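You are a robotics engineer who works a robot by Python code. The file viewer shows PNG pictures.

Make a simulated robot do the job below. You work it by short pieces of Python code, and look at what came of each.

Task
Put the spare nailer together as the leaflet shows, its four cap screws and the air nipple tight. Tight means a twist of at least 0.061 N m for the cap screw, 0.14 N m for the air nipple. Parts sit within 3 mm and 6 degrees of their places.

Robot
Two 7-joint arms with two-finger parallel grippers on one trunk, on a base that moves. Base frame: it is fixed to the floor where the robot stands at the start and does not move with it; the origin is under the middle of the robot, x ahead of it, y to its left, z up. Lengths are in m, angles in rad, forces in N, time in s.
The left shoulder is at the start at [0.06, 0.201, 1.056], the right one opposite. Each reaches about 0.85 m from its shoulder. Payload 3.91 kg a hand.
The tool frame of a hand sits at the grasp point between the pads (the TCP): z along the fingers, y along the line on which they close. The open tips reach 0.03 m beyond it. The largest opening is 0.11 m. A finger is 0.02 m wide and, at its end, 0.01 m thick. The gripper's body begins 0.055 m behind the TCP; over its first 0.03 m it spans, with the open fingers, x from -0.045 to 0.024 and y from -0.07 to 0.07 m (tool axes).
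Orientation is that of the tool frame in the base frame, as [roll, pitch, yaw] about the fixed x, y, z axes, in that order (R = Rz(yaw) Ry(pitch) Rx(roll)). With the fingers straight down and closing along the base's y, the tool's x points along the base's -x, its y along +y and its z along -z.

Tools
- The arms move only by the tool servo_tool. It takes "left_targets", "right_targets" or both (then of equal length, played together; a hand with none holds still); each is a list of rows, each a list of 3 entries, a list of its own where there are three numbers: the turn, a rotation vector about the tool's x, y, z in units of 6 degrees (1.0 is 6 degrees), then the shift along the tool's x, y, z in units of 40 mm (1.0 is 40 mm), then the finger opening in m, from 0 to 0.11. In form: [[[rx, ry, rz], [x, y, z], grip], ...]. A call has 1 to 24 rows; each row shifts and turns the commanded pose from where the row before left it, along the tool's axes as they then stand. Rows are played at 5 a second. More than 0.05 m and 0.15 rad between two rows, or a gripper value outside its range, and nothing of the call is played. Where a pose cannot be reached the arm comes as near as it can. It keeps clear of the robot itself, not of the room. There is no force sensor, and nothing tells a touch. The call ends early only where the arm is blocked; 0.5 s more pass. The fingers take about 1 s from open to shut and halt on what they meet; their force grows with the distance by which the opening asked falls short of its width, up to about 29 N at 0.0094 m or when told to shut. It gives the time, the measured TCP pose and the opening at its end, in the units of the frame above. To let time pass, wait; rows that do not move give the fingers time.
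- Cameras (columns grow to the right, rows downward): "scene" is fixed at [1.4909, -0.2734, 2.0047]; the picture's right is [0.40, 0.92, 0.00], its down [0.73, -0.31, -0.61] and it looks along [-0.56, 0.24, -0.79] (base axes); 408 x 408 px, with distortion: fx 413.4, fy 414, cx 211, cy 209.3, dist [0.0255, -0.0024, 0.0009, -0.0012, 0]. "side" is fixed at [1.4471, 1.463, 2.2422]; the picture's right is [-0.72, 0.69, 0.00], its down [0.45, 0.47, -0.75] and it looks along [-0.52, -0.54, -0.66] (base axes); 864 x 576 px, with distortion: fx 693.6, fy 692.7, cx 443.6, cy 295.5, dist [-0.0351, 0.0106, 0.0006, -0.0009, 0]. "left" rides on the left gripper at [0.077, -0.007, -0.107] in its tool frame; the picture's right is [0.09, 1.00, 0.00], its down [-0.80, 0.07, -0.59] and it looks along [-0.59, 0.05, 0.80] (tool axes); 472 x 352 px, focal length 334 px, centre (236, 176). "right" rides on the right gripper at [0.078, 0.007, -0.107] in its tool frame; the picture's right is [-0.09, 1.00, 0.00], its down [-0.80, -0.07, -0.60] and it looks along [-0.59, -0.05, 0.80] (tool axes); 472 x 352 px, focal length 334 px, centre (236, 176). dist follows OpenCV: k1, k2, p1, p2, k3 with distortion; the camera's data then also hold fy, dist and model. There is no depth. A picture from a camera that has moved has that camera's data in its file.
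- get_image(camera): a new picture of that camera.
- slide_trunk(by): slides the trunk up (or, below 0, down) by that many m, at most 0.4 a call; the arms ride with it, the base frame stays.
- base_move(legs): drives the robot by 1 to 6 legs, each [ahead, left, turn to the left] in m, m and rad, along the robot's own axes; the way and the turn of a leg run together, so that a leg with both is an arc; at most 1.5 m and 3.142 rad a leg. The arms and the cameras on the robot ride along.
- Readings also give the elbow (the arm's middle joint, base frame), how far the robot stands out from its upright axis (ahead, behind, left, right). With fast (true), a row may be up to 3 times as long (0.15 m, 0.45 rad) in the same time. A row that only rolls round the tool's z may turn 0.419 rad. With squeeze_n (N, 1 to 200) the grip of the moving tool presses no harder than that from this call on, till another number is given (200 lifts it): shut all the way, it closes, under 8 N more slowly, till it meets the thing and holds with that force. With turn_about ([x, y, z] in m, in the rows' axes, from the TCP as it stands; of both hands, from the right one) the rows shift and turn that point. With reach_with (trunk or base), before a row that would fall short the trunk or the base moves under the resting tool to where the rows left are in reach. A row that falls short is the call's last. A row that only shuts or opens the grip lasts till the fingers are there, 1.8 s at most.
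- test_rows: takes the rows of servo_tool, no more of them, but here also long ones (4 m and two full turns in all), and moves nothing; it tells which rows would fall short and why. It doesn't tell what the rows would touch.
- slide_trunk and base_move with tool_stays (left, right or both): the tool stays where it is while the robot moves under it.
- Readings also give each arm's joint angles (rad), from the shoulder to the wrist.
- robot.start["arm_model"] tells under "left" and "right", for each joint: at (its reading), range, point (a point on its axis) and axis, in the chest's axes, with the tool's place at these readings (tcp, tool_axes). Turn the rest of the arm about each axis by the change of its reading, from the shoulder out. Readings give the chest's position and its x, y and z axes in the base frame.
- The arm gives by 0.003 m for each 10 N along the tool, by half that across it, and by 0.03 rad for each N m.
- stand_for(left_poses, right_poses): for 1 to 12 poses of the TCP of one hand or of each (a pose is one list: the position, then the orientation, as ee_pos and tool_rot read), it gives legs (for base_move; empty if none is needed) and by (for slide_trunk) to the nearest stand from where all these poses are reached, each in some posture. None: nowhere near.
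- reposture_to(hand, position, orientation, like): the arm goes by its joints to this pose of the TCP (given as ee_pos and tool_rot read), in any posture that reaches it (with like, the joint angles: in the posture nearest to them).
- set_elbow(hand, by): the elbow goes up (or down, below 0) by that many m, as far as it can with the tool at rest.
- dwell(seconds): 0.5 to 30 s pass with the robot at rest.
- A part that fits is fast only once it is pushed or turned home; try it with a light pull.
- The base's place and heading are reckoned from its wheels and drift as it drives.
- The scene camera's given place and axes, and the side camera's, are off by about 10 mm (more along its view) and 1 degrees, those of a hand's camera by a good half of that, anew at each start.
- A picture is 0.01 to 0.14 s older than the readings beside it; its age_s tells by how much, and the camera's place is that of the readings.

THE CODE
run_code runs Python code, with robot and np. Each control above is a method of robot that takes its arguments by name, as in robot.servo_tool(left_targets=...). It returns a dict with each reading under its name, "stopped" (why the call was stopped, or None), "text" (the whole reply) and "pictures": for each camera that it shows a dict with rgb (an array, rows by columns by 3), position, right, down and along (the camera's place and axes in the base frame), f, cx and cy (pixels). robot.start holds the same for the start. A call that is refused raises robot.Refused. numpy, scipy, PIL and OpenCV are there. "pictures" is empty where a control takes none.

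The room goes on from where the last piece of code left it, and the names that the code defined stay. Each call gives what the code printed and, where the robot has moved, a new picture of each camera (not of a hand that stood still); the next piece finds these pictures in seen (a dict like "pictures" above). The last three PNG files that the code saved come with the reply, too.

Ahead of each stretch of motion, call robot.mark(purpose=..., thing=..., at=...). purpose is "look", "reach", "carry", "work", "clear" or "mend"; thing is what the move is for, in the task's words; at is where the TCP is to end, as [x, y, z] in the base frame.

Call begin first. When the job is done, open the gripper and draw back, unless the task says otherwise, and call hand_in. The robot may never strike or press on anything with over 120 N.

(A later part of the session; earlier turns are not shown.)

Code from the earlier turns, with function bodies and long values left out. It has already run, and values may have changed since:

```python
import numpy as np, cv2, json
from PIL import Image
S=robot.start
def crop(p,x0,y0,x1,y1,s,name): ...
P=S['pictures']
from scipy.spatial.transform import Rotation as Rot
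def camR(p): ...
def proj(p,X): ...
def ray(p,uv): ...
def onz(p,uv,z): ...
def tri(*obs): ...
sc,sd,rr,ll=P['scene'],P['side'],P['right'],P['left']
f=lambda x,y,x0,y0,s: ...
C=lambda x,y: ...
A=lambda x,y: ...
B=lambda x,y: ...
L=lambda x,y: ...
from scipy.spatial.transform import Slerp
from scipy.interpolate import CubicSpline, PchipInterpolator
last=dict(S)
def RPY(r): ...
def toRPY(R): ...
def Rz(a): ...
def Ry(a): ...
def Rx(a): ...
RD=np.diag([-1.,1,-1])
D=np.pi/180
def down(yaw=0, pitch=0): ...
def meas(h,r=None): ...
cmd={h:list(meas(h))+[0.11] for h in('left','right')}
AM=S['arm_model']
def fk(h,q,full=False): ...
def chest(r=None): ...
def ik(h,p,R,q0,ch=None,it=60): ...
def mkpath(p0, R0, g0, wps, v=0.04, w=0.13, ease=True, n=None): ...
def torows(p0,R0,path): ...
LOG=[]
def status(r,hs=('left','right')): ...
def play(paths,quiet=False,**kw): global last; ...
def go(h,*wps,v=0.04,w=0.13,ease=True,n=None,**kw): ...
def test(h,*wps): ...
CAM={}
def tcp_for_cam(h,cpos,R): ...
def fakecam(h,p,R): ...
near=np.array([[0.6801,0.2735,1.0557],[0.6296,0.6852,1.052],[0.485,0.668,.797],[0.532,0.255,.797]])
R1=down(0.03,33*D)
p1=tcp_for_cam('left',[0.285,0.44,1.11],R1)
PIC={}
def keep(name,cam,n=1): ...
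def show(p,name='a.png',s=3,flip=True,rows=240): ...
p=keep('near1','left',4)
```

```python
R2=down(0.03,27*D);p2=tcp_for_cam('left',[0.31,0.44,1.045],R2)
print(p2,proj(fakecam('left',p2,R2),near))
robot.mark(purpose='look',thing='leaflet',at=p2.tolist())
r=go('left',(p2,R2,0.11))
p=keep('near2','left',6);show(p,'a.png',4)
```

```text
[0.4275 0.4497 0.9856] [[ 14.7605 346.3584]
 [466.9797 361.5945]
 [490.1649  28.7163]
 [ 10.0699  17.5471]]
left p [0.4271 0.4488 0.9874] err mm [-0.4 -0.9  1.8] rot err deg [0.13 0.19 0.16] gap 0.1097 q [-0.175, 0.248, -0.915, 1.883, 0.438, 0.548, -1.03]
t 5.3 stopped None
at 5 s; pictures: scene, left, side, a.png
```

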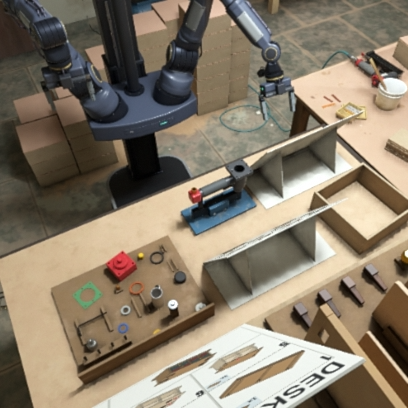

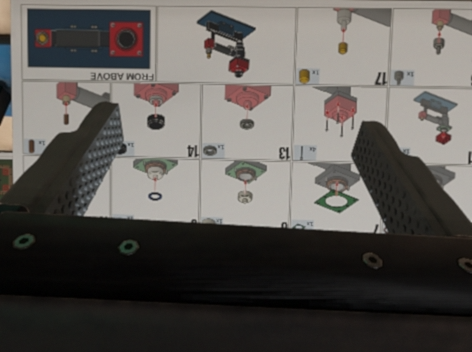

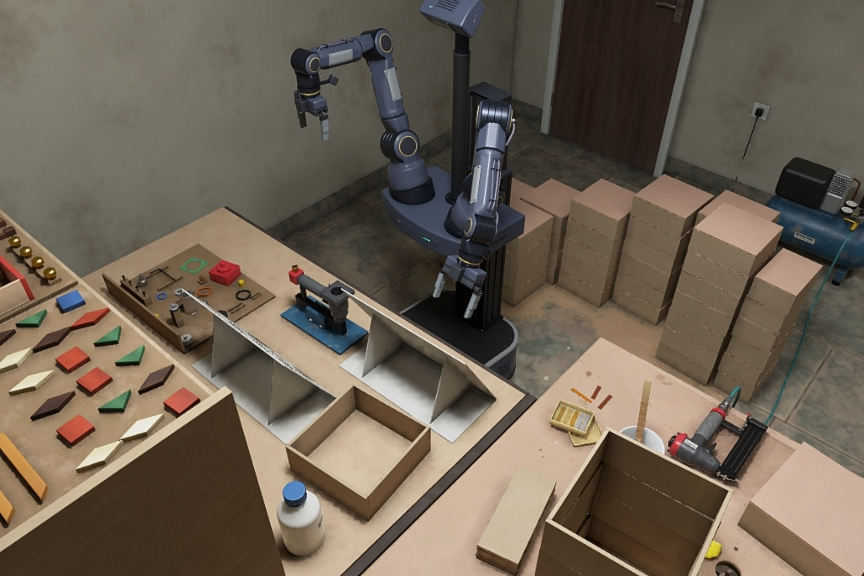

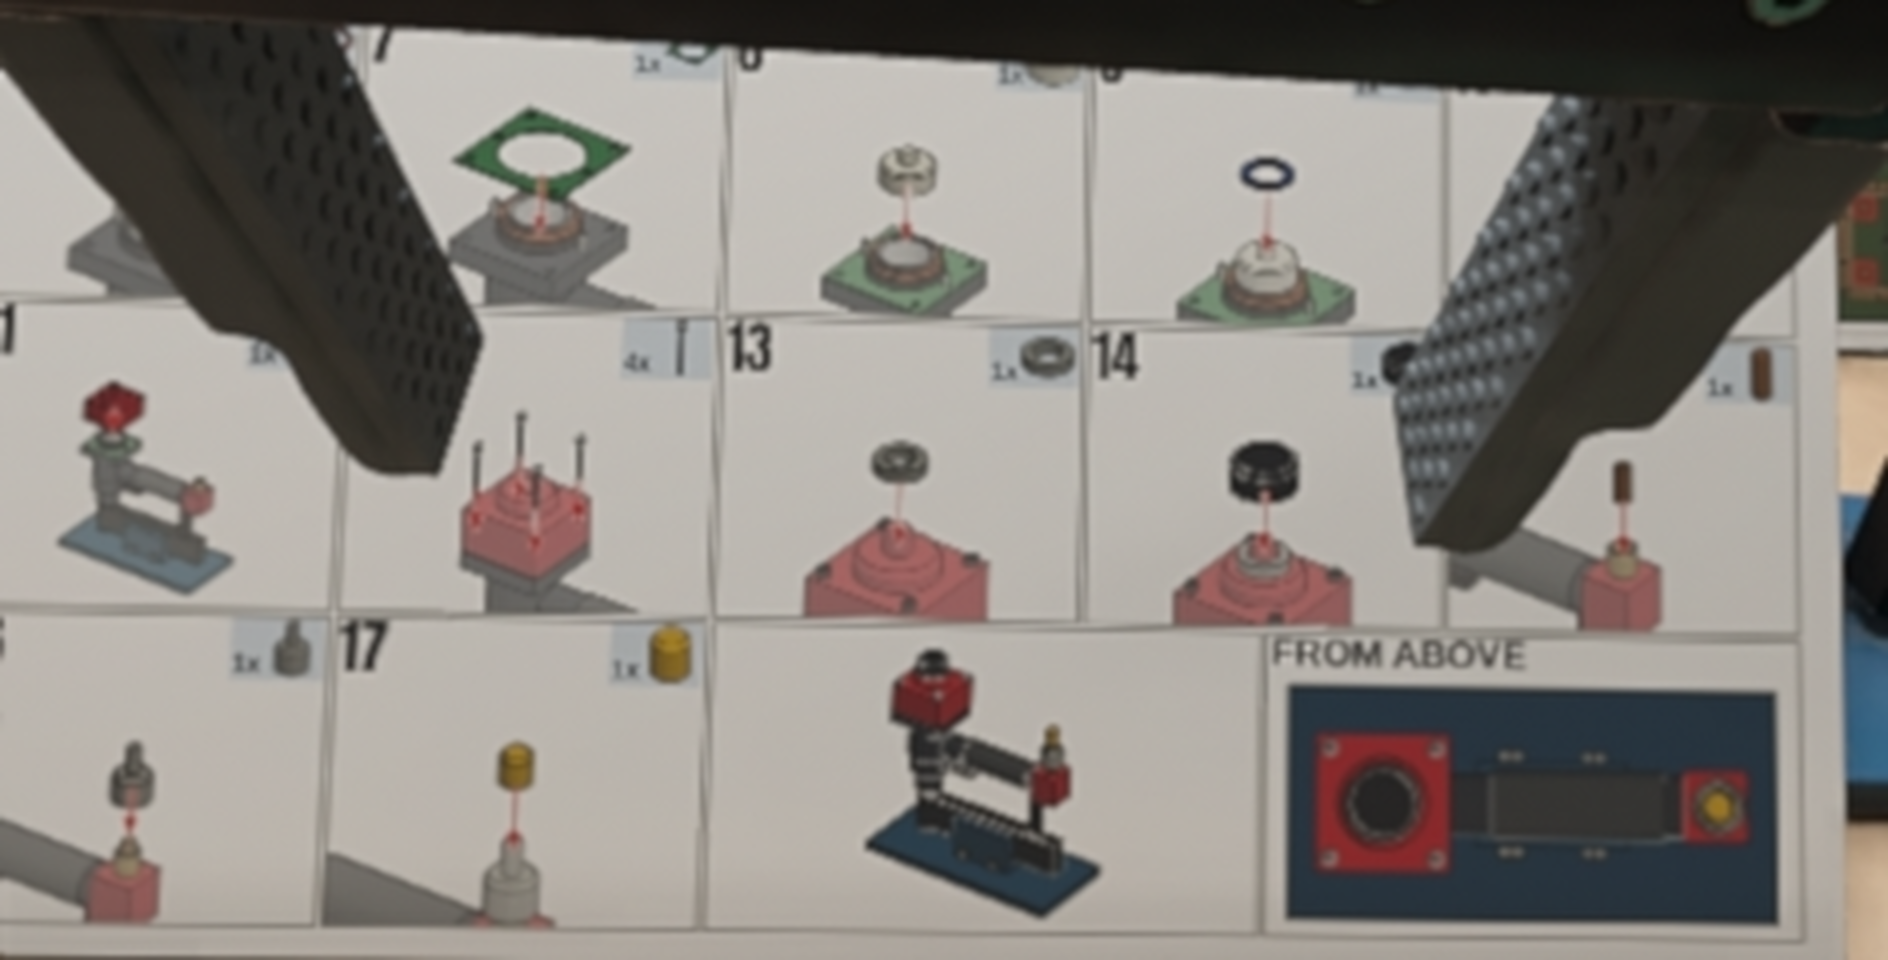

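```python
nrm=np.cross(near[1]-near[0],near[3]-near[0]);nrm/=np.linalg.norm(nrm);nrm*=np.sign(nrm[2])
R3=down(0.03,38*D);p3=tcp_for_cam('left',[0.445,0.452,1.135],R3)
print(p3,proj(fakecam('left',p3,R3),np.r_[near,[[0.635,0.475,1.005]]]),'clear',(p3+R3[:,2]*.03-near[0])@nrm)
robot.mark(purpose='look',thing='leaflet',at=p3.tolist())
r=go('left',(p3,R3,0.11))
p=keep('near3','left',6);show(p,'a.png',4)
```

```text
[0.5716 0.462  1.0992] [[ -47.3321  134.8955]
 [ 568.3045  155.5556]
 [ 755.6708 -501.712 ]
 [-159.2788 -496.764 ]
 [ 252.1906   63.9076]] clear 0.06824743332940905
left p [0.5704 0.4613 1.099 ] err mm [-1.2 -0.7 -0.2] rot err deg [-0.21  0.18  0.04] gap 0.1097 q [-0.164, 0.433, -0.857, 1.363, 0.553, 0.771, -0.866]
t 6.9 stopped None
at 7 s; pictures: scene, left, side, a.png
```

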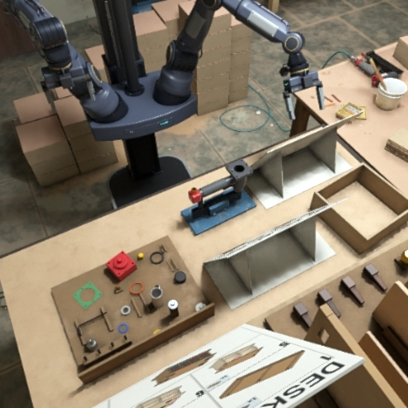

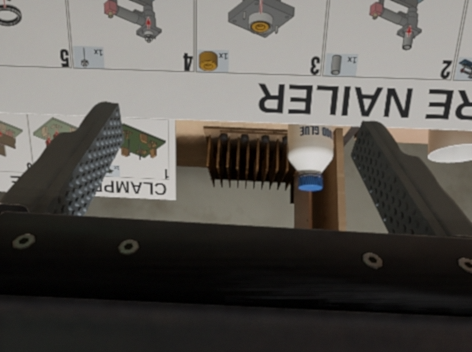

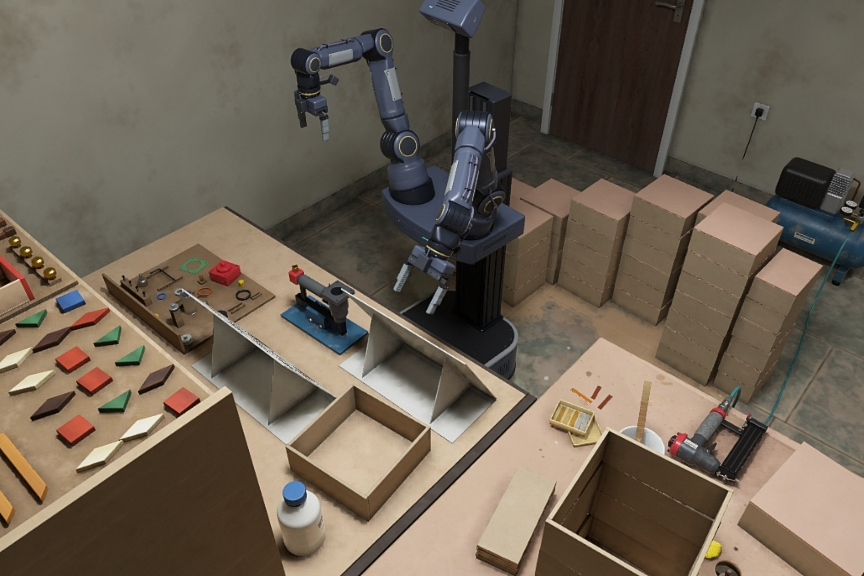

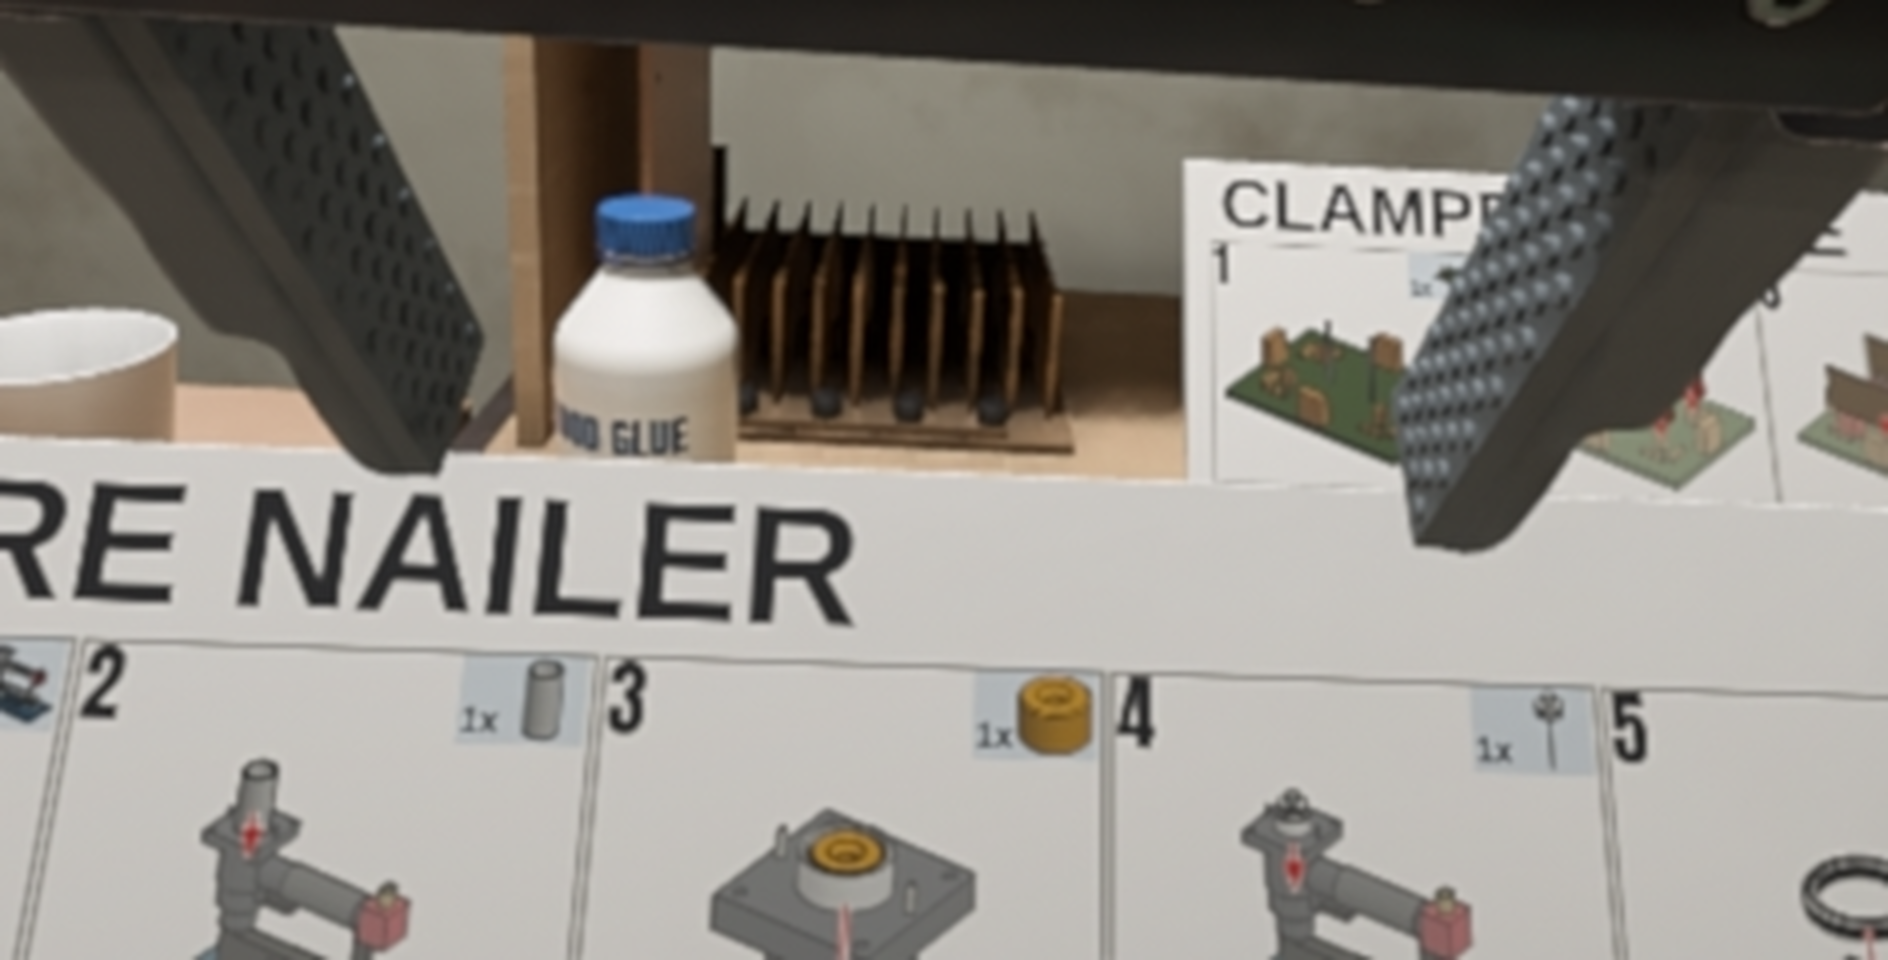

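```python
A=lambda x,y:f(x,y,40,220,6);B=lambda x,y:f(x,y,90,220,4)
parts={'sleeve':(A(699,436),B(385,295)),'piston':(A(797,507),B(336,348)),'valve':(A(964,522),B(385,472)),'defl':(A(840,342),B(527,372)),
'muffler':(A(514,541),B(360,288)),'blue':(A(499,650),B(286,304)),'bumper':(A(703,672),B(264,382)),'nipple':(A(312,725),B(203,220)),
'filter':(A(467,403),B(444,226)),'cap':(A(475,247),B(528,172)),'s1':(A(270,824),B(134,226)),'s2':(A(350,782),B(160,247)),'s3':(A(431,740),B(188,268)),'s4':(A(510,698),B(215,290)),
'key bend':(A(229,640),B(281,198)),'key long end':(A(400,553),B(342,243)),'key short end':(A(246,693),B(240,212)),'wall R':(A(232,940),B(52,216)),'wall L':(A(1043,497),B(357,460)),
'gasket':(A(286,450),B(415,181)),'black':(A(701,226),B(613,298)),'orange':(A(580,409),B(459,285)),'dust':(A(604,213),B(604,245)),'c1':(A(70,410),B(435,97)),'c2':(A(766,95),B(741,304))}
E0={}
for k,(a,b) in parts.items():
    X,e=tri((sc,a),(sd,b));E0[k]=X;print(k,X,e)
crop(rr,0,0,472,140,3,'a.png');crop(ll,0,0,472,100,3,'b.png')
im=cv2.resize(sd['rgb'],None,fx=2,fy=2,interpolation=cv2.INTER_CUBIC)
for z,col in((0.2,(255,0,0)),(0.9,(0,255,0))):
  for x in(-.3,-.2,-.1,0,.1,.2,.3):
    for y in(-.3,0,.3):
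        u=proj(sd,[x,y,z])[0]*2+.5;cv2.circle(im,tuple(int(a) for a in u),3,col,-1)
Image.fromarray(im[200:850,650:1200]).resize((1100,1300)).save('c.png')
```

```text
sleeve [ 0.9206 -0.2039  0.8838] [array([0.2, 0.4]), array([ 0.3, -0.4])]
piston [ 0.9761 -0.1725  0.8855] [array([0.3, 0.6]), array([ 0.4, -0.5])]
valve [ 0.993  -0.0926  0.8283] [array([0.5, 1.1]), array([ 0.9, -1. ])]
defl [ 0.8672 -0.1144  0.8279] [array([-0.2, -0.3]), array([-0.2,  0.3])]
muffler [ 0.9059 -0.3041  0.8197] [array([0.2, 0.5]), array([ 0.3, -0.4])]
blue [ 0.9577 -0.3266  0.8198] [array([0.2, 0.4]), array([ 0.3, -0.3])]
bumper [ 1.0149 -0.2386  0.833 ] [array([0.4, 0.8]), array([ 0.6, -0.6])]
nipple [ 0.9741 -0.4144  0.8605] [array([-0.1, -0.2]), array([-0.1,  0.1])]
filter [ 0.8289 -0.3052  0.8364] [array([-0.1, -0.1]), array([-0.1,  0.1])]
cap [ 0.7618 -0.2764  0.8707] [array([-0.1, -0.2]), array([-0.1,  0.2])]
s1 [ 1.0158 -0.4412  0.8647] [array([0.3, 0.7]), array([ 0.4, -0.4])]
s2 [ 1.0116 -0.4038  0.8637] [array([0.3, 0.8]), array([ 0.5, -0.5])]
s3 [ 1.0071 -0.365   0.8631] [array([0.3, 0.7]), array([ 0.5, -0.5])]
s4 [ 1.0031 -0.3261  0.863 ] [array([0.4, 0.9]), array([ 0.6, -0.6])]
key bend [ 0.9014 -0.4461  0.8248] [array([0.1, 0.2]), array([ 0.1, -0.1])]
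key long end [ 0.8919 -0.3581  0.8253] [array([0.2, 0.4]), array([ 0.3, -0.4])]
key short end [ 0.9358 -0.4429  0.8323] [array([0.2, 0.5]), array([ 0.3, -0.4])]
wall R [ 1.0662 -0.4636  0.8885] [array([0., 0.]), array([ 0., -0.])]
wall L [ 1.0181 -0.0604  0.8801] [array([0.5, 1.1]), array([ 0.9, -1. ])]
gasket [ 0.8081 -0.3986  0.818 ] [array([0. , 0.1]), array([ 0.1, -0.1])]
black [ 0.7663 -0.1582  0.8167] [array([0.2, 0.4]), array([ 0.3, -0.4])]
orange [ 0.8481 -0.2522  0.8201] [array([0.1, 0.3]), array([ 0.2, -0.2])]
dust [ 0.7436 -0.2056  0.8284] [array([0.1, 0.2]), array([ 0.1, -0.2])]
c1 [ 0.737  -0.4975  0.8136] [array([-0. , -0.1]), array([-0. ,  0.1])]
c2 [ 0.6914 -0.0943  0.8058] [array([0.2, 0.5]), array([ 0.3, -0.5])]
at 7 s; pictures: a.png, b.png, c.png
```

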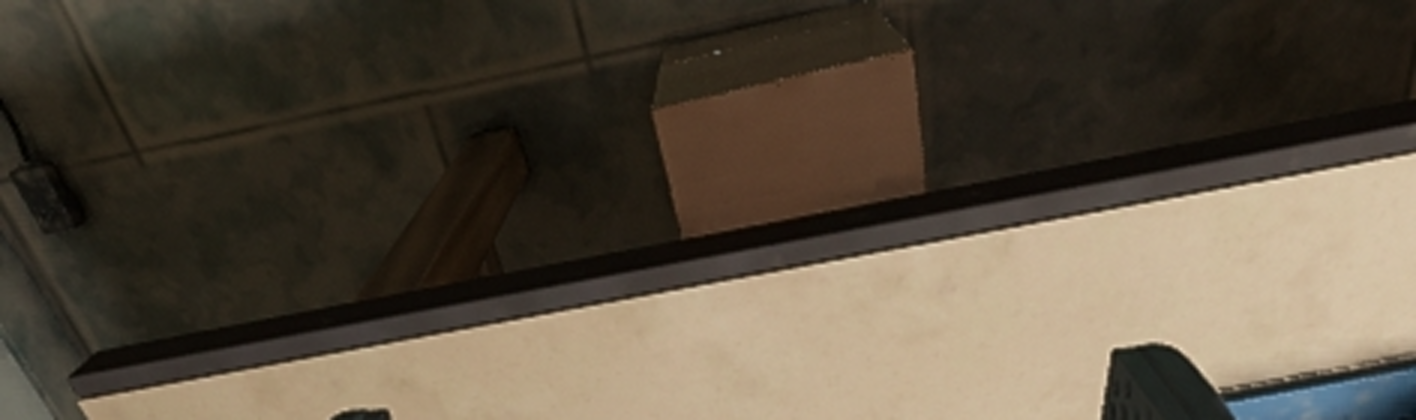

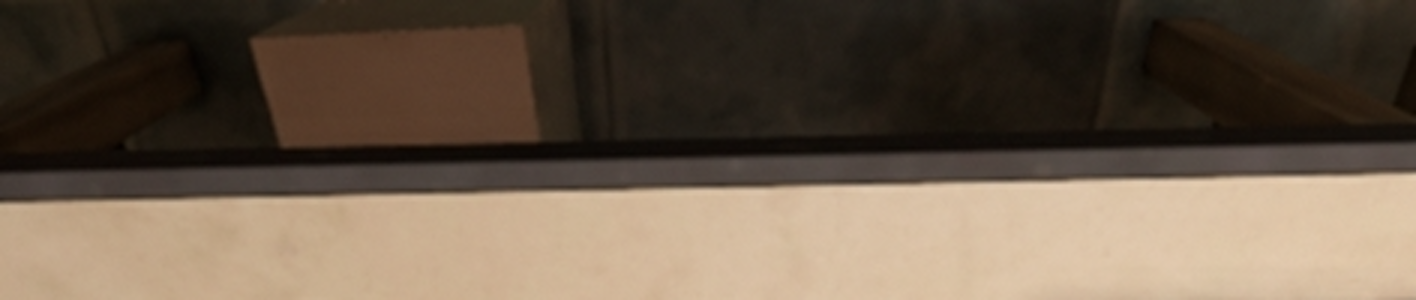

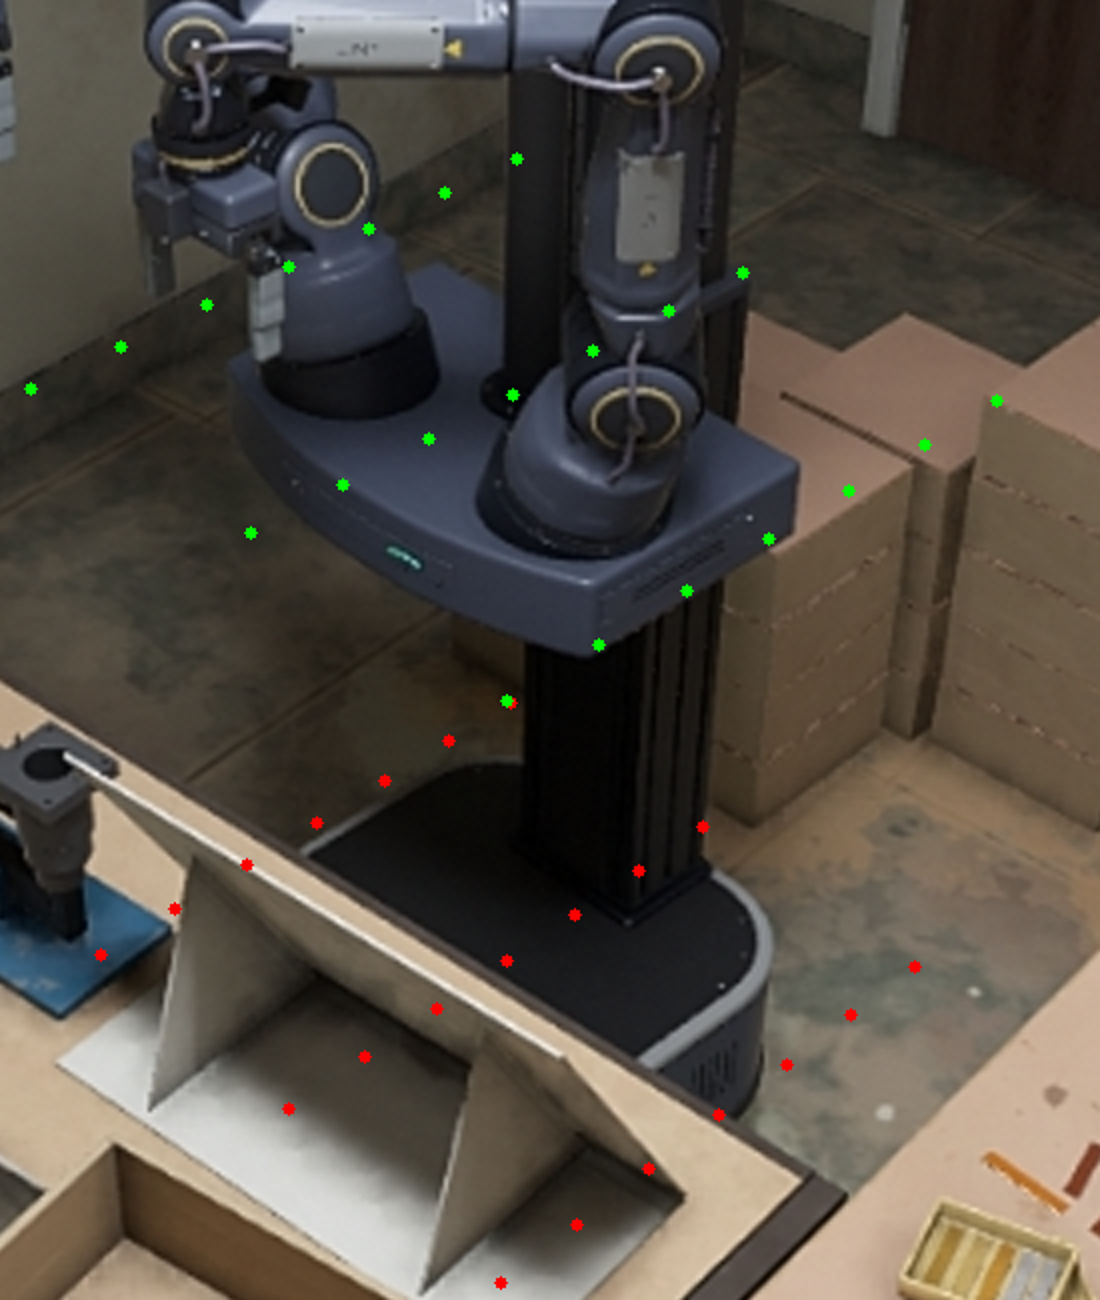

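```python
g=lambda x,y:f(x,y,0,0,3)
print('box',tri((rr,g(655,108)),(ll,g(252,40))),tri((rr,g(912,52)),(ll,g(524,25))))
print('box floor',onz(rr,g(664,52),0),onz(rr,g(868,3),0))
print('leg R',onz(rr,g(495,130),0),onz(ll,g(175,42),0),'leg L',onz(ll,g(1180,22),0))
H=lambda x,y:f((x+.5)/2-.5+650,(y+.5)/2-.5+200,0,0,2)
crop(sc,60,60,240,240,6,'a.png')
ps=[list(E0[k]*[1,1,0]+[0,0,z])+list(toRPY(down(0))) for k,z in(('s1',.9),('s1',.86),('valve',.83),('bumper',.83),('gasket',.83),('nipple',.85))]
ps+=[[0.645,0.193,z]+list(toRPY(down(0))) for z in(1.0,1.16)]
r=robot.stand_for(right_poses=[[float(a) for a in p] for p in ps]);print(r['text'])
```

```text
box (array([ 0.5167, -0.3318,  0.3093]), [array([-0.1, -2.1]), array([0.1, 2.3])]) (array([ 0.4869, -0.0882,  0.3049]), [array([ 0.2, -3.5]), array([-0.3,  3.6])])
box floor [ 0.5334 -0.3362  0.    ] [ 0.5022 -0.0907  0.    ]
leg R [ 0.6043 -0.5594  0.    ] [ 0.5889 -0.5449  0.    ] leg L [0.4641 0.6334 0.    ]
legs: None
by: None
at 7 s; pictures: scene, side, a.png
```

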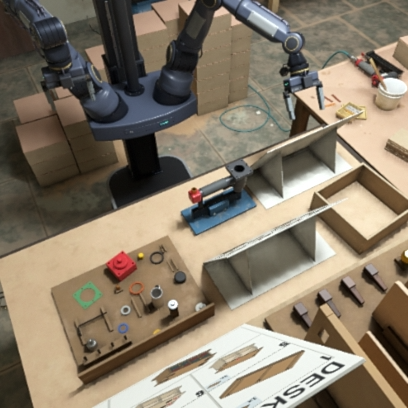

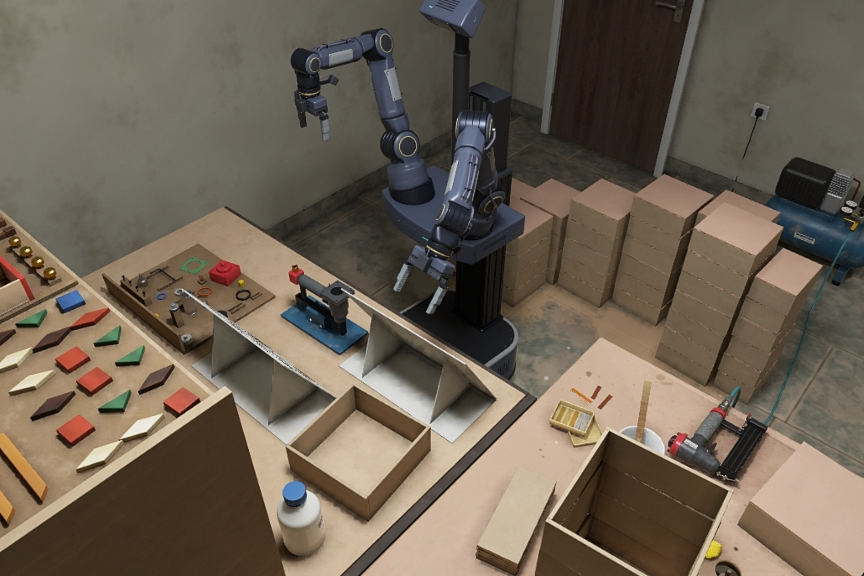

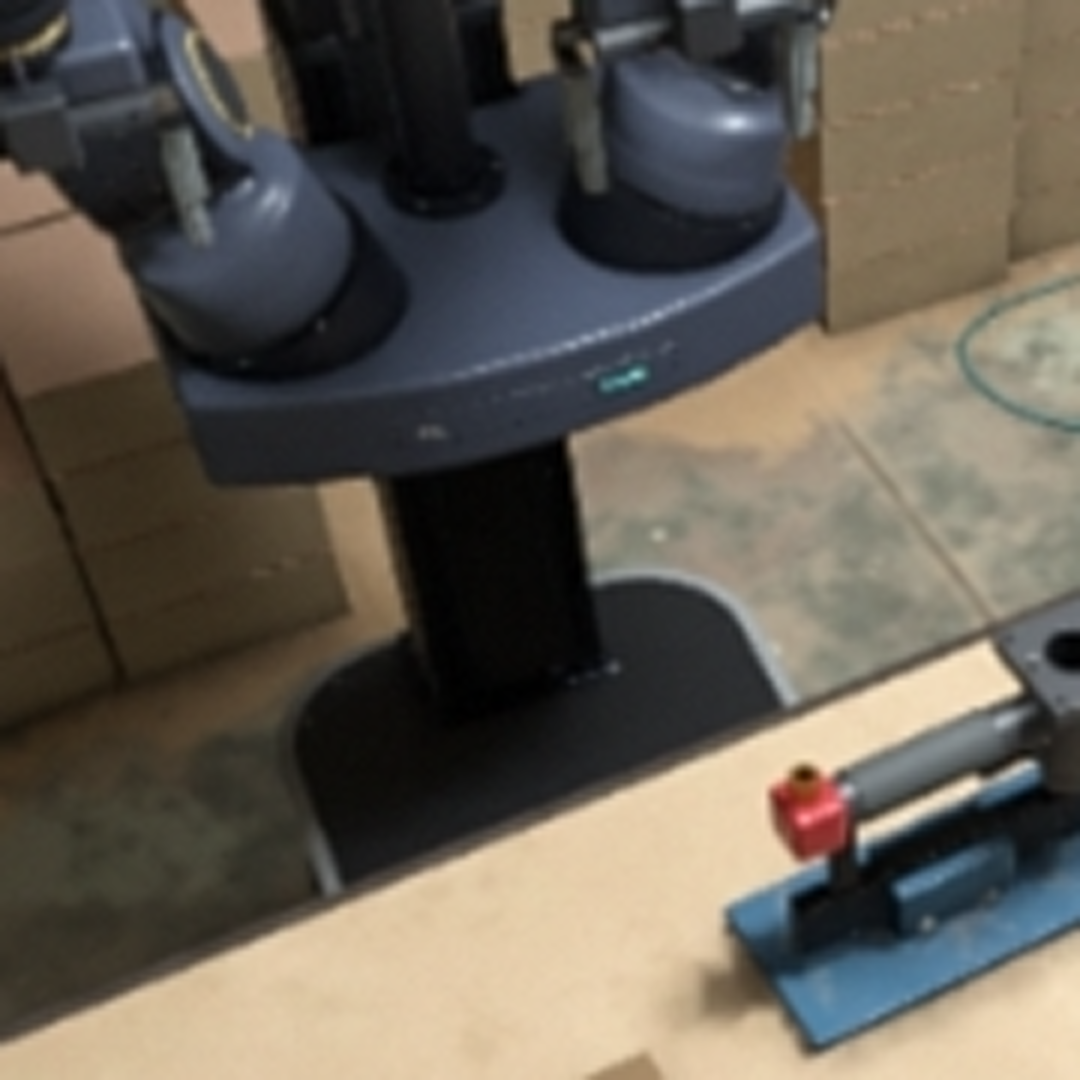

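```python
A2=lambda x,y:f(x,y,60,60,6)
print('chest FL top',tri((sc,A2(818,243)),(sd,H(590,585))))
print('chest FL bot',tri((sc,A2(820,308)),(sd,H(588,657))))
print('chest FR top',tri((sc,A2(185,408)),(sd,H(232,372))))
print('col FL foot',tri((sc,A2(620,668)),(sd,H(627,925))))
print('col FR foot',tri((sc,A2(440,728)),(sd,H(510,848))))
for z in(0.25,0.28,0.3):
    print(z,'scene L',onz(sc,A2(797,698),z),onz(sc,A2(752,625),z),'rear',onz(sc,A2(610,577),z),onz(sc,A2(400,633),z),'R',onz(sc,A2(325,895),z),onz(sc,A2(290,800),z))
    print(z,'side L',onz(sd,H(650,1068),z),onz(sd,H(750,1005),z),'rear',onz(sd,H(722,870),z),'R',onz(sd,H(302,853),z),onz(sd,H(400,795),z))
print([ (r['chest position'],r['stands out']) for r in LOG])
print('table edge',onz(sc,(0,256),.805),onz(sc,(100,213),.805),onz(sc,(220,165),.805),onz(sd,(225,207),.805),onz(sd,(537,398),.805))
print('cartons behind',onz(sc,(40,187),0),onz(sc,(118,161),0),onz(sc,(198,115),0),onz(sd,(514,306),0),onz(sd,(600,304),0))
print('wall',onz(sd,(290,258),0),onz(sd,(380,205),0))
```

```text
chest FL top (array([0.1453, 0.2363, 0.8948]), [array([-0. , -0.1]), array([-0.1,  0.1])])
chest FL bot (array([0.1441, 0.2387, 0.8285]), [array([0.5, 1.2]), array([ 0.7, -1.6])])
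chest FR top (array([ 0.1418, -0.2137,  0.8909]), [array([0.4, 0.8]), array([ 0.3, -0.8])])
col FL foot (array([-0.0681,  0.1068,  0.2899]), [array([0.5, 1.1]), array([ 0.7, -1.5])])
col FR foot (array([-0.0731, -0.0678,  0.2777]), [array([0.5, 1.2]), array([ 0.8, -1.5])])
0.25 scene L [-0.0104  0.2576  0.25  ] [-0.1165  0.2527  0.25  ] rear [-0.233   0.1472  0.25  ] [-0.2412 -0.0648  0.25  ] R [ 0.0427 -0.2161  0.25  ] [-0.0772 -0.2164  0.25  ]
0.25 side L [0.0383 0.2381 0.25  ] [-0.0964  0.2482  0.25  ] rear [-0.2231  0.0945  0.25  ] R [ 0.0793 -0.232   0.25  ] [-0.0589 -0.2287  0.25  ]
0.28 scene L [0.0152 0.2485 0.28  ] [-0.089   0.2437  0.28  ] rear [-0.2035  0.14    0.28  ] [-0.2115 -0.0683  0.28  ] R [ 0.0675 -0.2171  0.28  ] [-0.0504 -0.2174  0.28  ]
0.28 side L [0.0595 0.2566 0.28  ] [-0.0731  0.2665  0.28  ] rear [-0.1979  0.1151  0.28  ] R [ 0.0999 -0.2064  0.28  ] [-0.0363 -0.2032  0.28  ]
0.3 scene L [0.0323 0.2424 0.3   ] [-0.0707  0.2377  0.3   ] rear [-0.1838  0.1352  0.3   ] [-0.1918 -0.0707  0.3   ] R [ 0.084  -0.2177  0.3   ] [-0.0325 -0.2181  0.3   ]
0.3 side L [0.0736 0.2689 0.3   ] [-0.0576  0.2787  0.3   ] rear [-0.1812  0.1288  0.3   ] R [ 0.1137 -0.1894  0.3   ] [-0.0211 -0.1863  0.3   ]
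[([0.0008, 0.0007, 1.0556], [0.431, 0.287, 0.505, 0.382]), ([0.0012, 0.0007, 1.0561], [0.451, 0.287, 0.52, 0.382]), ([0.0002, 0.0, 1.0564], [0.599, 0.287, 0.531, 0.382])]
table edge [ 0.5452 -0.634   0.805 ] [ 0.5001 -0.2849  0.805 ] [0.4536 0.2123 0.805 ] [ 0.5475 -0.6475  0.805 ] [0.4173 0.7522 0.805 ]
cartons behind [-0.5178 -0.5896  0.    ] [-0.546  -0.0751  0.    ] [-0.7708  0.5957  0.    ] [-0.5222 -0.101   0.    ] [-0.8353  0.1787  0.    ]
wall [ 0.045  -1.1665  0.    ] [-0.6157 -1.2229  0.    ]
at 7 s; pictures: none, as the robot has not moved
```

```python
for nm,(pp,RRr) in zip(['near1','near2','near3'],[(p1,R1),(p2,R2),(p3,R3)]):
    p=PIC[nm];pm,Rm=meas('left',p['reading'])
    print(nm,'cam in cmd',RRr.T@(p['position']-pp),Rot.from_matrix(camR(p)@RRr@CAM['left'][1].T).as_rotvec()/D,'cam in meas',Rm.T@(p['position']-pm),Rot.from_matrix(camR(p)@Rm@CAM['left'][1].T).as_rotvec()/D)
    c,Rc=chest(p['reading']);pf,Rf=fk('left',p['reading']['left_joint angles']);print('   fk-cmd',c+Rc@pf-pp, p['reading']['right_ee_pos'],p['reading']['robot x, y, heading'])
TH=0.111;nv=np.array([np.cos(TH),np.sin(TH),0]);tv=np.array([-np.sin(TH),np.cos(TH),0])
bias=np.array([0.008,0.006,0.012])
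def evalstand(n,t,hd,zc=1.056,verbose=True):
    c=n*nv+t*tv+[0,0,zc];ch=(c,Rz(hd));sh=c+Rz(hd)@[0.06,-0.2,0]
    pts={k:E0[k]-bias+[0,0,0.025] for k in('s1','s4','valve','bumper','gasket','nipple','dust','blue','cap','sleeve')}
    pts.update(bore=np.array([.637,.187,1.0]),borehi=np.array([.637,.187,1.12]),port=np.array([.659,.015,1.0]))
    for k,p in pts.items():
        az=np.arctan2(*(p-sh)[[1,0]])
        q=np.array(S['right_joint angles']);p0,R0=fk('right',q);p0=ch[0]+ch[1]@p0;R0=ch[1]@R0
        for pp,RRr,_ in mkpath(p0,R0,0,[(p,down(az),0)]): q,e=ik('right',pp,RRr,q,ch)
        print(k,'d %.3f az %.0f'%(np.linalg.norm((p-sh)[:2]),az/D),np.round(q,2),'%.4f'%e)
    print(c,sh)
evalstand(0.19,-0.41,TH+np.pi/2)
```

```text
near1 cam in cmd [ 0.0785 -0.0079 -0.1084] [-0.1263  0.0058  0.0934] cam in meas [ 0.0769 -0.0058 -0.1056] [-0.13    0.0637  0.0411]
   fk-cmd [-0.0034  0.0001  0.0009] [0.3585, -0.2664, 1.2118] [-0.0018, 0.0027, 0.001]
near2 cam in cmd [ 0.0787 -0.0075 -0.1091] [-0.3049 -0.0743  0.09  ] cam in meas [ 0.0795 -0.0061 -0.1071] [-0.1367  0.1392  0.147 ]
   fk-cmd [-0.0023  0.0005  0.0009] [0.3583, -0.2666, 1.2113] [-0.0018, 0.0027, 0.001]
near3 cam in cmd [ 0.0784 -0.0068 -0.1064] [-0.2635  0.1032  0.2148] cam in meas [ 0.0777 -0.0062 -0.1055] [-0.0677  0.1035  0.0127]
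   fk-cmd [-0.0033  0.0001  0.0011] [0.358, -0.2665, 1.2114] [-0.0018, 0.0027, 0.001]
s1 d 0.599 az -14 [ 1.62  0.93 -0.9   0.81  0.9   1.35 -0.32] 0.0000
s4 d 0.569 az -3 [ 1.4   0.78 -0.72  1.01  0.64  1.18 -0.3 ] 0.0000
valve d 0.595 az 20 [ 1.18  0.87 -0.34  0.83  0.2   1.13 -0.08] 0.0000
bumper d 0.584 az 6 [ 1.34  0.84 -0.54  0.92  0.47  1.13 -0.21] 0.0000
gasket d 0.387 az -15 [ 1.26  0.59 -0.93  1.87  0.96  0.78 -0.75] 0.0000
nipple d 0.552 az -12 [ 1.47  0.81 -0.9   1.12  0.84  1.2  -0.42] 0.0000
dust d 0.323 az 17 [ 0.99  0.3  -0.44  2.11  0.16  0.42 -0.14] 0.0000
blue d 0.524 az -3 [ 1.35  0.75 -0.69  1.27  0.65  0.97 -0.38] 0.0000
cap d 0.328 az 4 [ 0.9   0.21 -0.8   2.08  0.32  0.58 -0.29] 0.0000
sleeve d 0.495 az 11 [ 1.11  0.51 -0.55  1.4   0.31  0.95 -0.2 ] 0.0000
bore d 0.535 az 67 [ 0.45  0.63  0.1   1.09 -0.4   1.31  0.22] 0.0000
borehi d 0.535 az 67 [ 0.38  0.58  0.14  0.8  -0.41  1.66  0.19] 0.0000
port d 0.395 az 54 [ 0.56  0.18 -0.04  1.73 -0.32  1.06  0.28] 0.0000
[ 0.2342 -0.3864  1.056 ] [ 0.4264 -0.3046  1.056 ]
at 7 s; pictures: none, as the robot has not moved
```

```python
robot.mark(purpose='clear',thing='leaflet',at=[0.42,0.10,1.19])
r=go('left',([0.42,0.10,1.19],down(-0.3,30*D),0.11))
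robot.mark(purpose='reach',thing='nailer parts',at=[0.46,0.0,1.21])
before=dict(last)
r=robot.base_move(legs=[[0,0,TH+np.pi/2],[-0.41,-0.19,0]]);last=r;LOG.append(r);print(r['text'])
```

```text
left p [0.4183 0.101  1.191 ] err mm [-1.7  1.   1. ] rot err deg [ 0.   -0.26 -0.1 ] gap 0.1097 q [-1.295, 0.028, -0.723, 1.772, -0.45, 1.044, 0.354]
t 9.8 stopped None
clock: 22.8
left_ee_pos: [0.0749, 0.0371, 1.1912]
left_tool_rot: [3.14, 0.525, -1.751]
left_finger_gap: 0.1097
left_joint angles: [-1.295, 0.028, -0.723, 1.772, -0.45, 1.044, 0.353]
left_elbow: [-0.0877, -0.341, 1.3777]
right_ee_pos: [0.4449, 0.0216, 1.2102]
right_tool_rot: [3.141, -0.001, -1.448]
right_finger_gap: 0.1101
right_joint angles: [0.161, -0.026, 0.36, 1.522, -0.337, 1.705, 0.166]
right_elbow: [0.5303, -0.2757, 1.3757]
trunk travel left (down, up): [-0.5, 0.09]
robot x, y, heading: [0.2237, -0.3684, 1.697]
stands out: [0.46, 0.287, 0.382, 0.383]
chest position: [0.2256, -0.3651, 1.0562]
chest axes: [[-0.1238, 0.9923, -0.0005], [-0.9923, -0.1238, 0.0005], [0.0004, 0.0006, 1.0]]
stopped in leg 2: the robot was blocked; the commanded pose is now the measured one
at 23 s; pictures: scene, right, left, side
```

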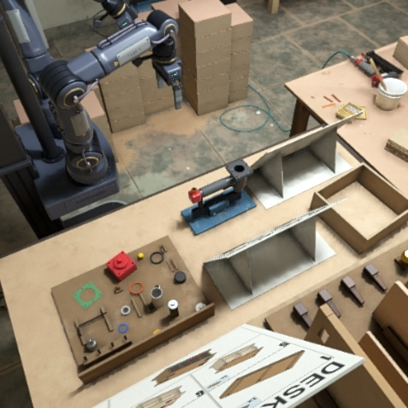

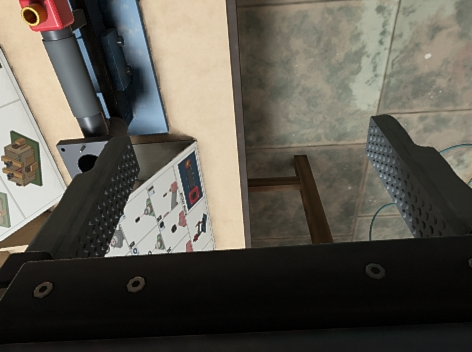

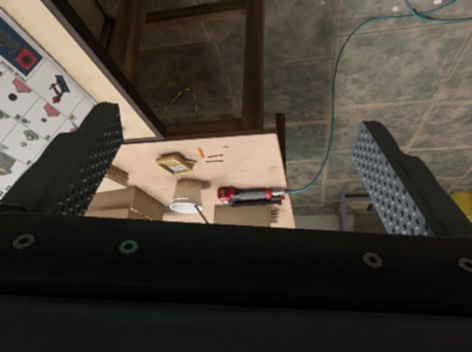

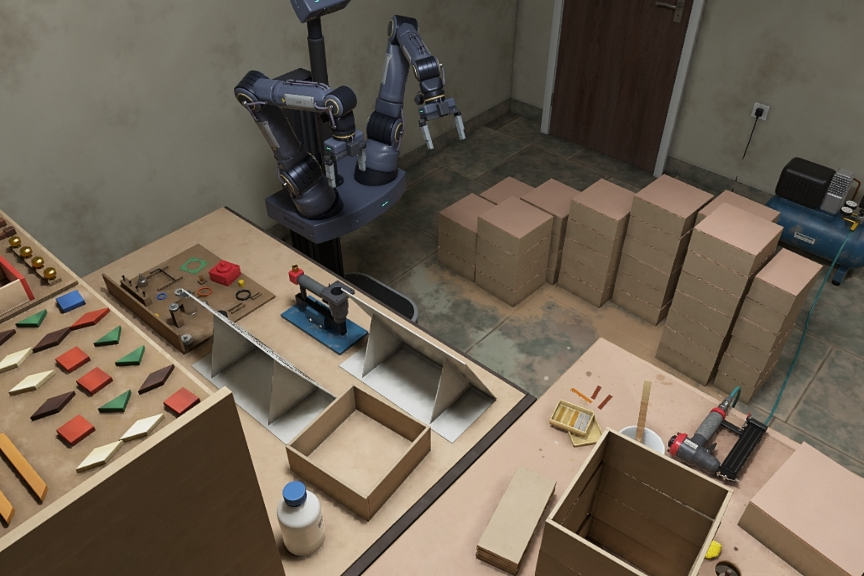

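```python
sc2=keep('sc2','scene',4);sd2=keep('sd2','side',4);r2=keep('r_stand','right',4)
crop(sc2,0,120,170,300,6,'a.png');crop(sd2,200,150,440,350,5,'b.png')
d=np.abs(sd2['rgb'].astype(int)-sd['rgb'].astype(int)).max(2)
Image.fromarray(np.clip(d*4,0,255).astype(np.uint8)).save('c.png')
```

```text
at 23 s; pictures: a.png, b.png, c.png
```

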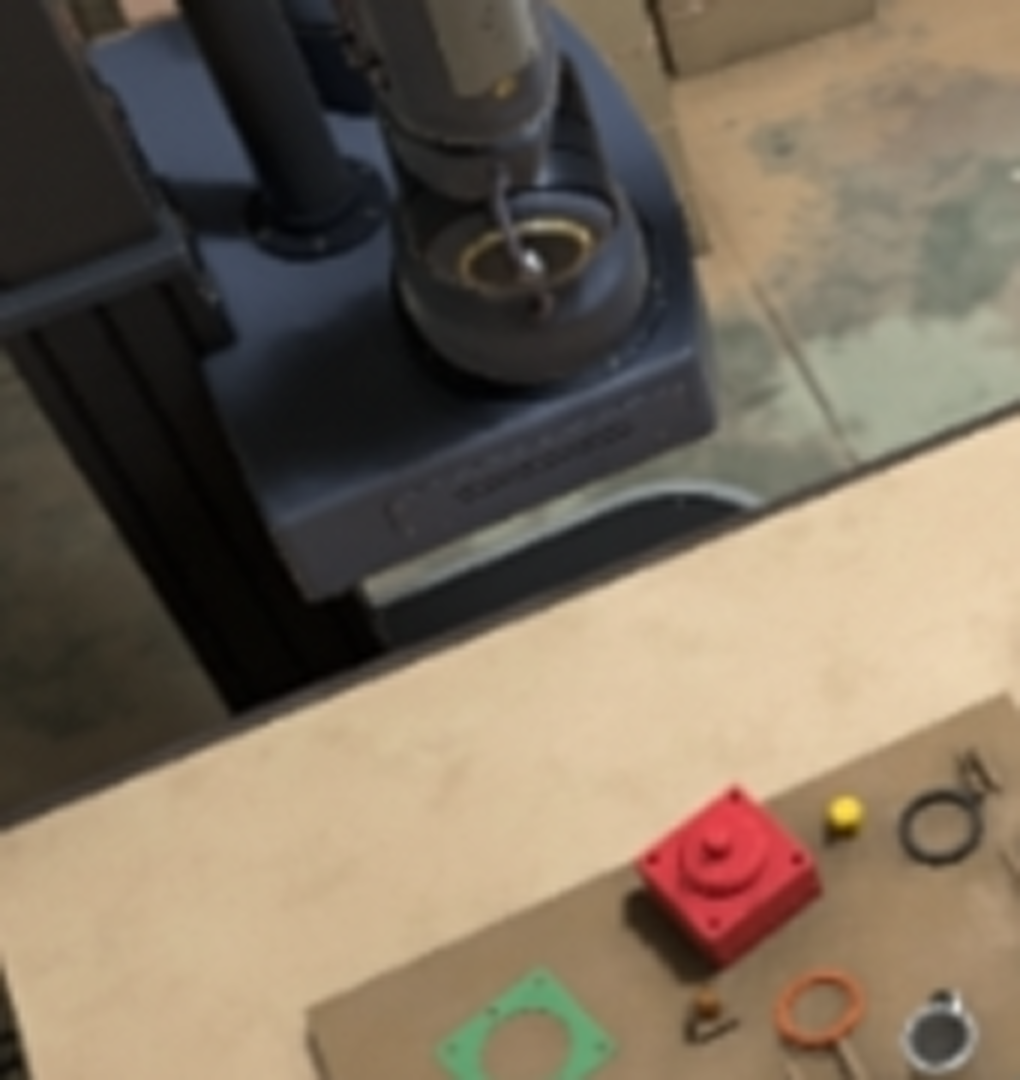

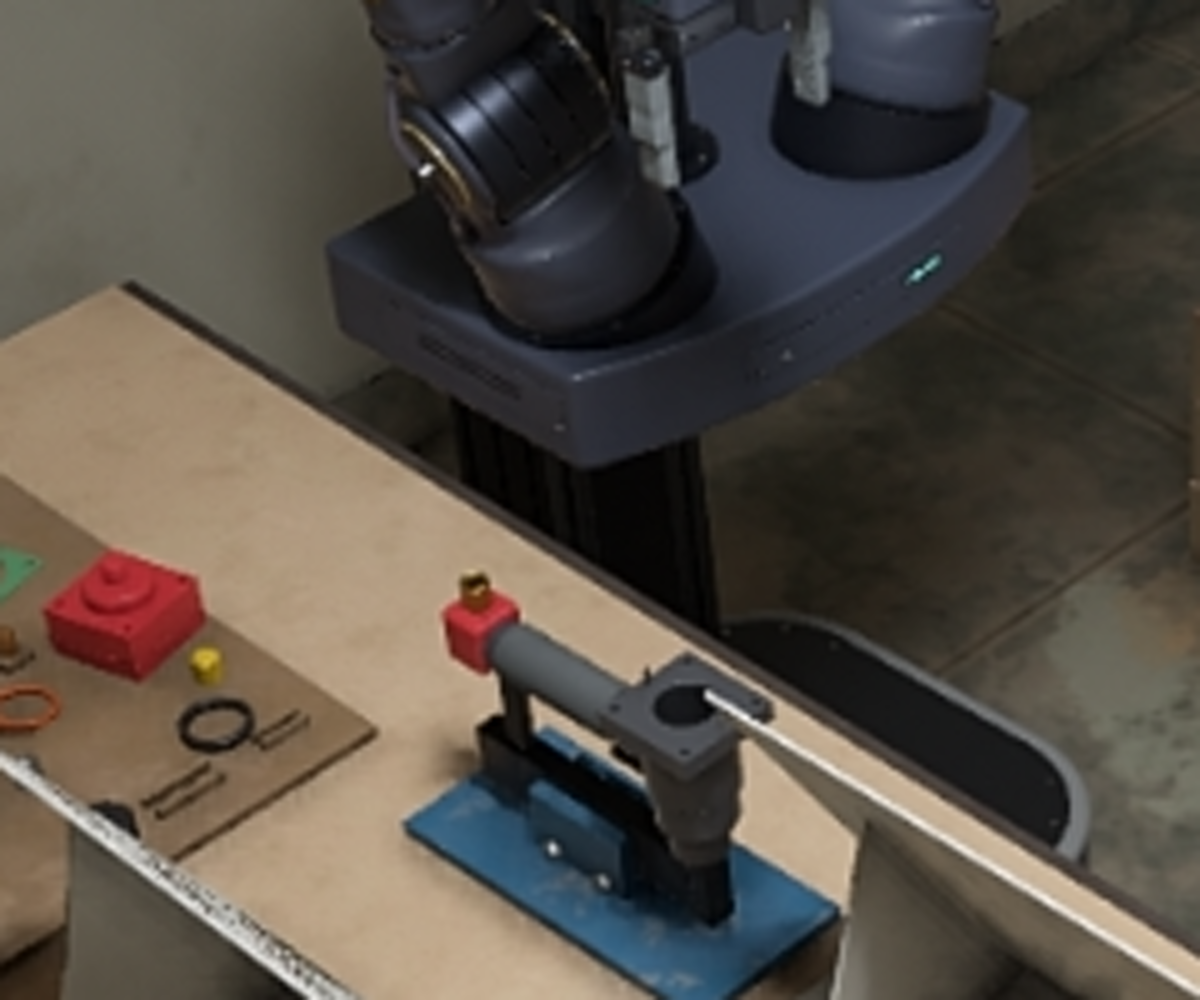

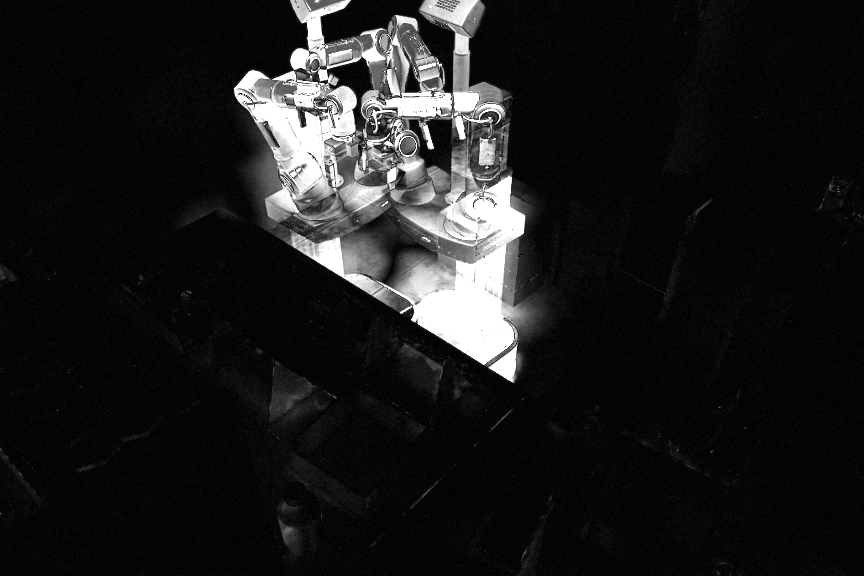

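```python
A3=lambda x,y:f(x,y,0,120,6);B3=lambda x,y:f(x,y,200,150,5)
for nm,a,b in(('FRtop',A3(692,350),B3(574,384)),('FRbot',A3(715,428),B3(584,470)),('RRtop',A3(272,530),B3(328,246)),('RRbot',A3(308,600),B3(340,328))):
    X,e=tri((sc,a),(sd,b));c,Rc=chest();print(nm,X,e,'in chest',Rc.T@(X-bias-c),'n,t',(X-bias)@nv,(X-bias)@tv)
print('edge',[onz(sd,B3(*u),.807)@nv-bias@nv for u in((135,283),(700,630),(1190,935))])
print('base front',[chest()[1].T@(onz(sd,B3(*u),.27)-bias-chest()[0]) for u in((870,650),(1040,760))])
Rr=lambda x,y:(x,y)
print('edge r',[onz(r2,u,.795)@nv for u in((237,5),(251,240))])
print('bore',onz(r2,(90,165),.968),'port',onz(r2,(30,15),.968))
show(r2,'a.png',3,flip=False,rows=260)
```

```text
FRtop [ 0.4508 -0.1968  0.9025] [array([0.3, 0.6]), array([ 0.3, -0.6])] in chest [ 0.1342 -0.2357 -0.1655] n,t 0.4175806534183311 -0.25064410833089074
FRbot [ 0.4532 -0.1961  0.8329] [array([0.3, 0.6]), array([ 0.3, -0.6])] in chest [ 0.1347 -0.2382 -0.2351] n,t 0.4200613312544751 -0.2501963002065261
RRtop [ 0.4834 -0.448   0.9028] [array([-0.4, -0.7]), array([-0.3,  0.7])] in chest [-0.1191 -0.2369 -0.1653] n,t 0.42216046512074135 -0.5039014834369506
RRbot [ 0.4855 -0.4479  0.8364] [array([-0.1, -0.3]), array([-0.1,  0.2])] in chest [-0.1192 -0.2391 -0.2318] n,t 0.4243170123389719 -0.5040199159378302
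edge [np.float64(0.45828921738647277), np.float64(0.47105104973944917), np.float64(0.48257892013706294)]
base front [array([-0.0766,  0.21  , -0.7983]), array([ 0.138 ,  0.1947, -0.7982])]
edge r [np.float64(0.4439662330368427), np.float64(0.4486593112289644)]
bore [0.6248 0.1916 0.968 ] port [0.6427 0.0176 0.968 ]
at 23 s; pictures: a.png
```

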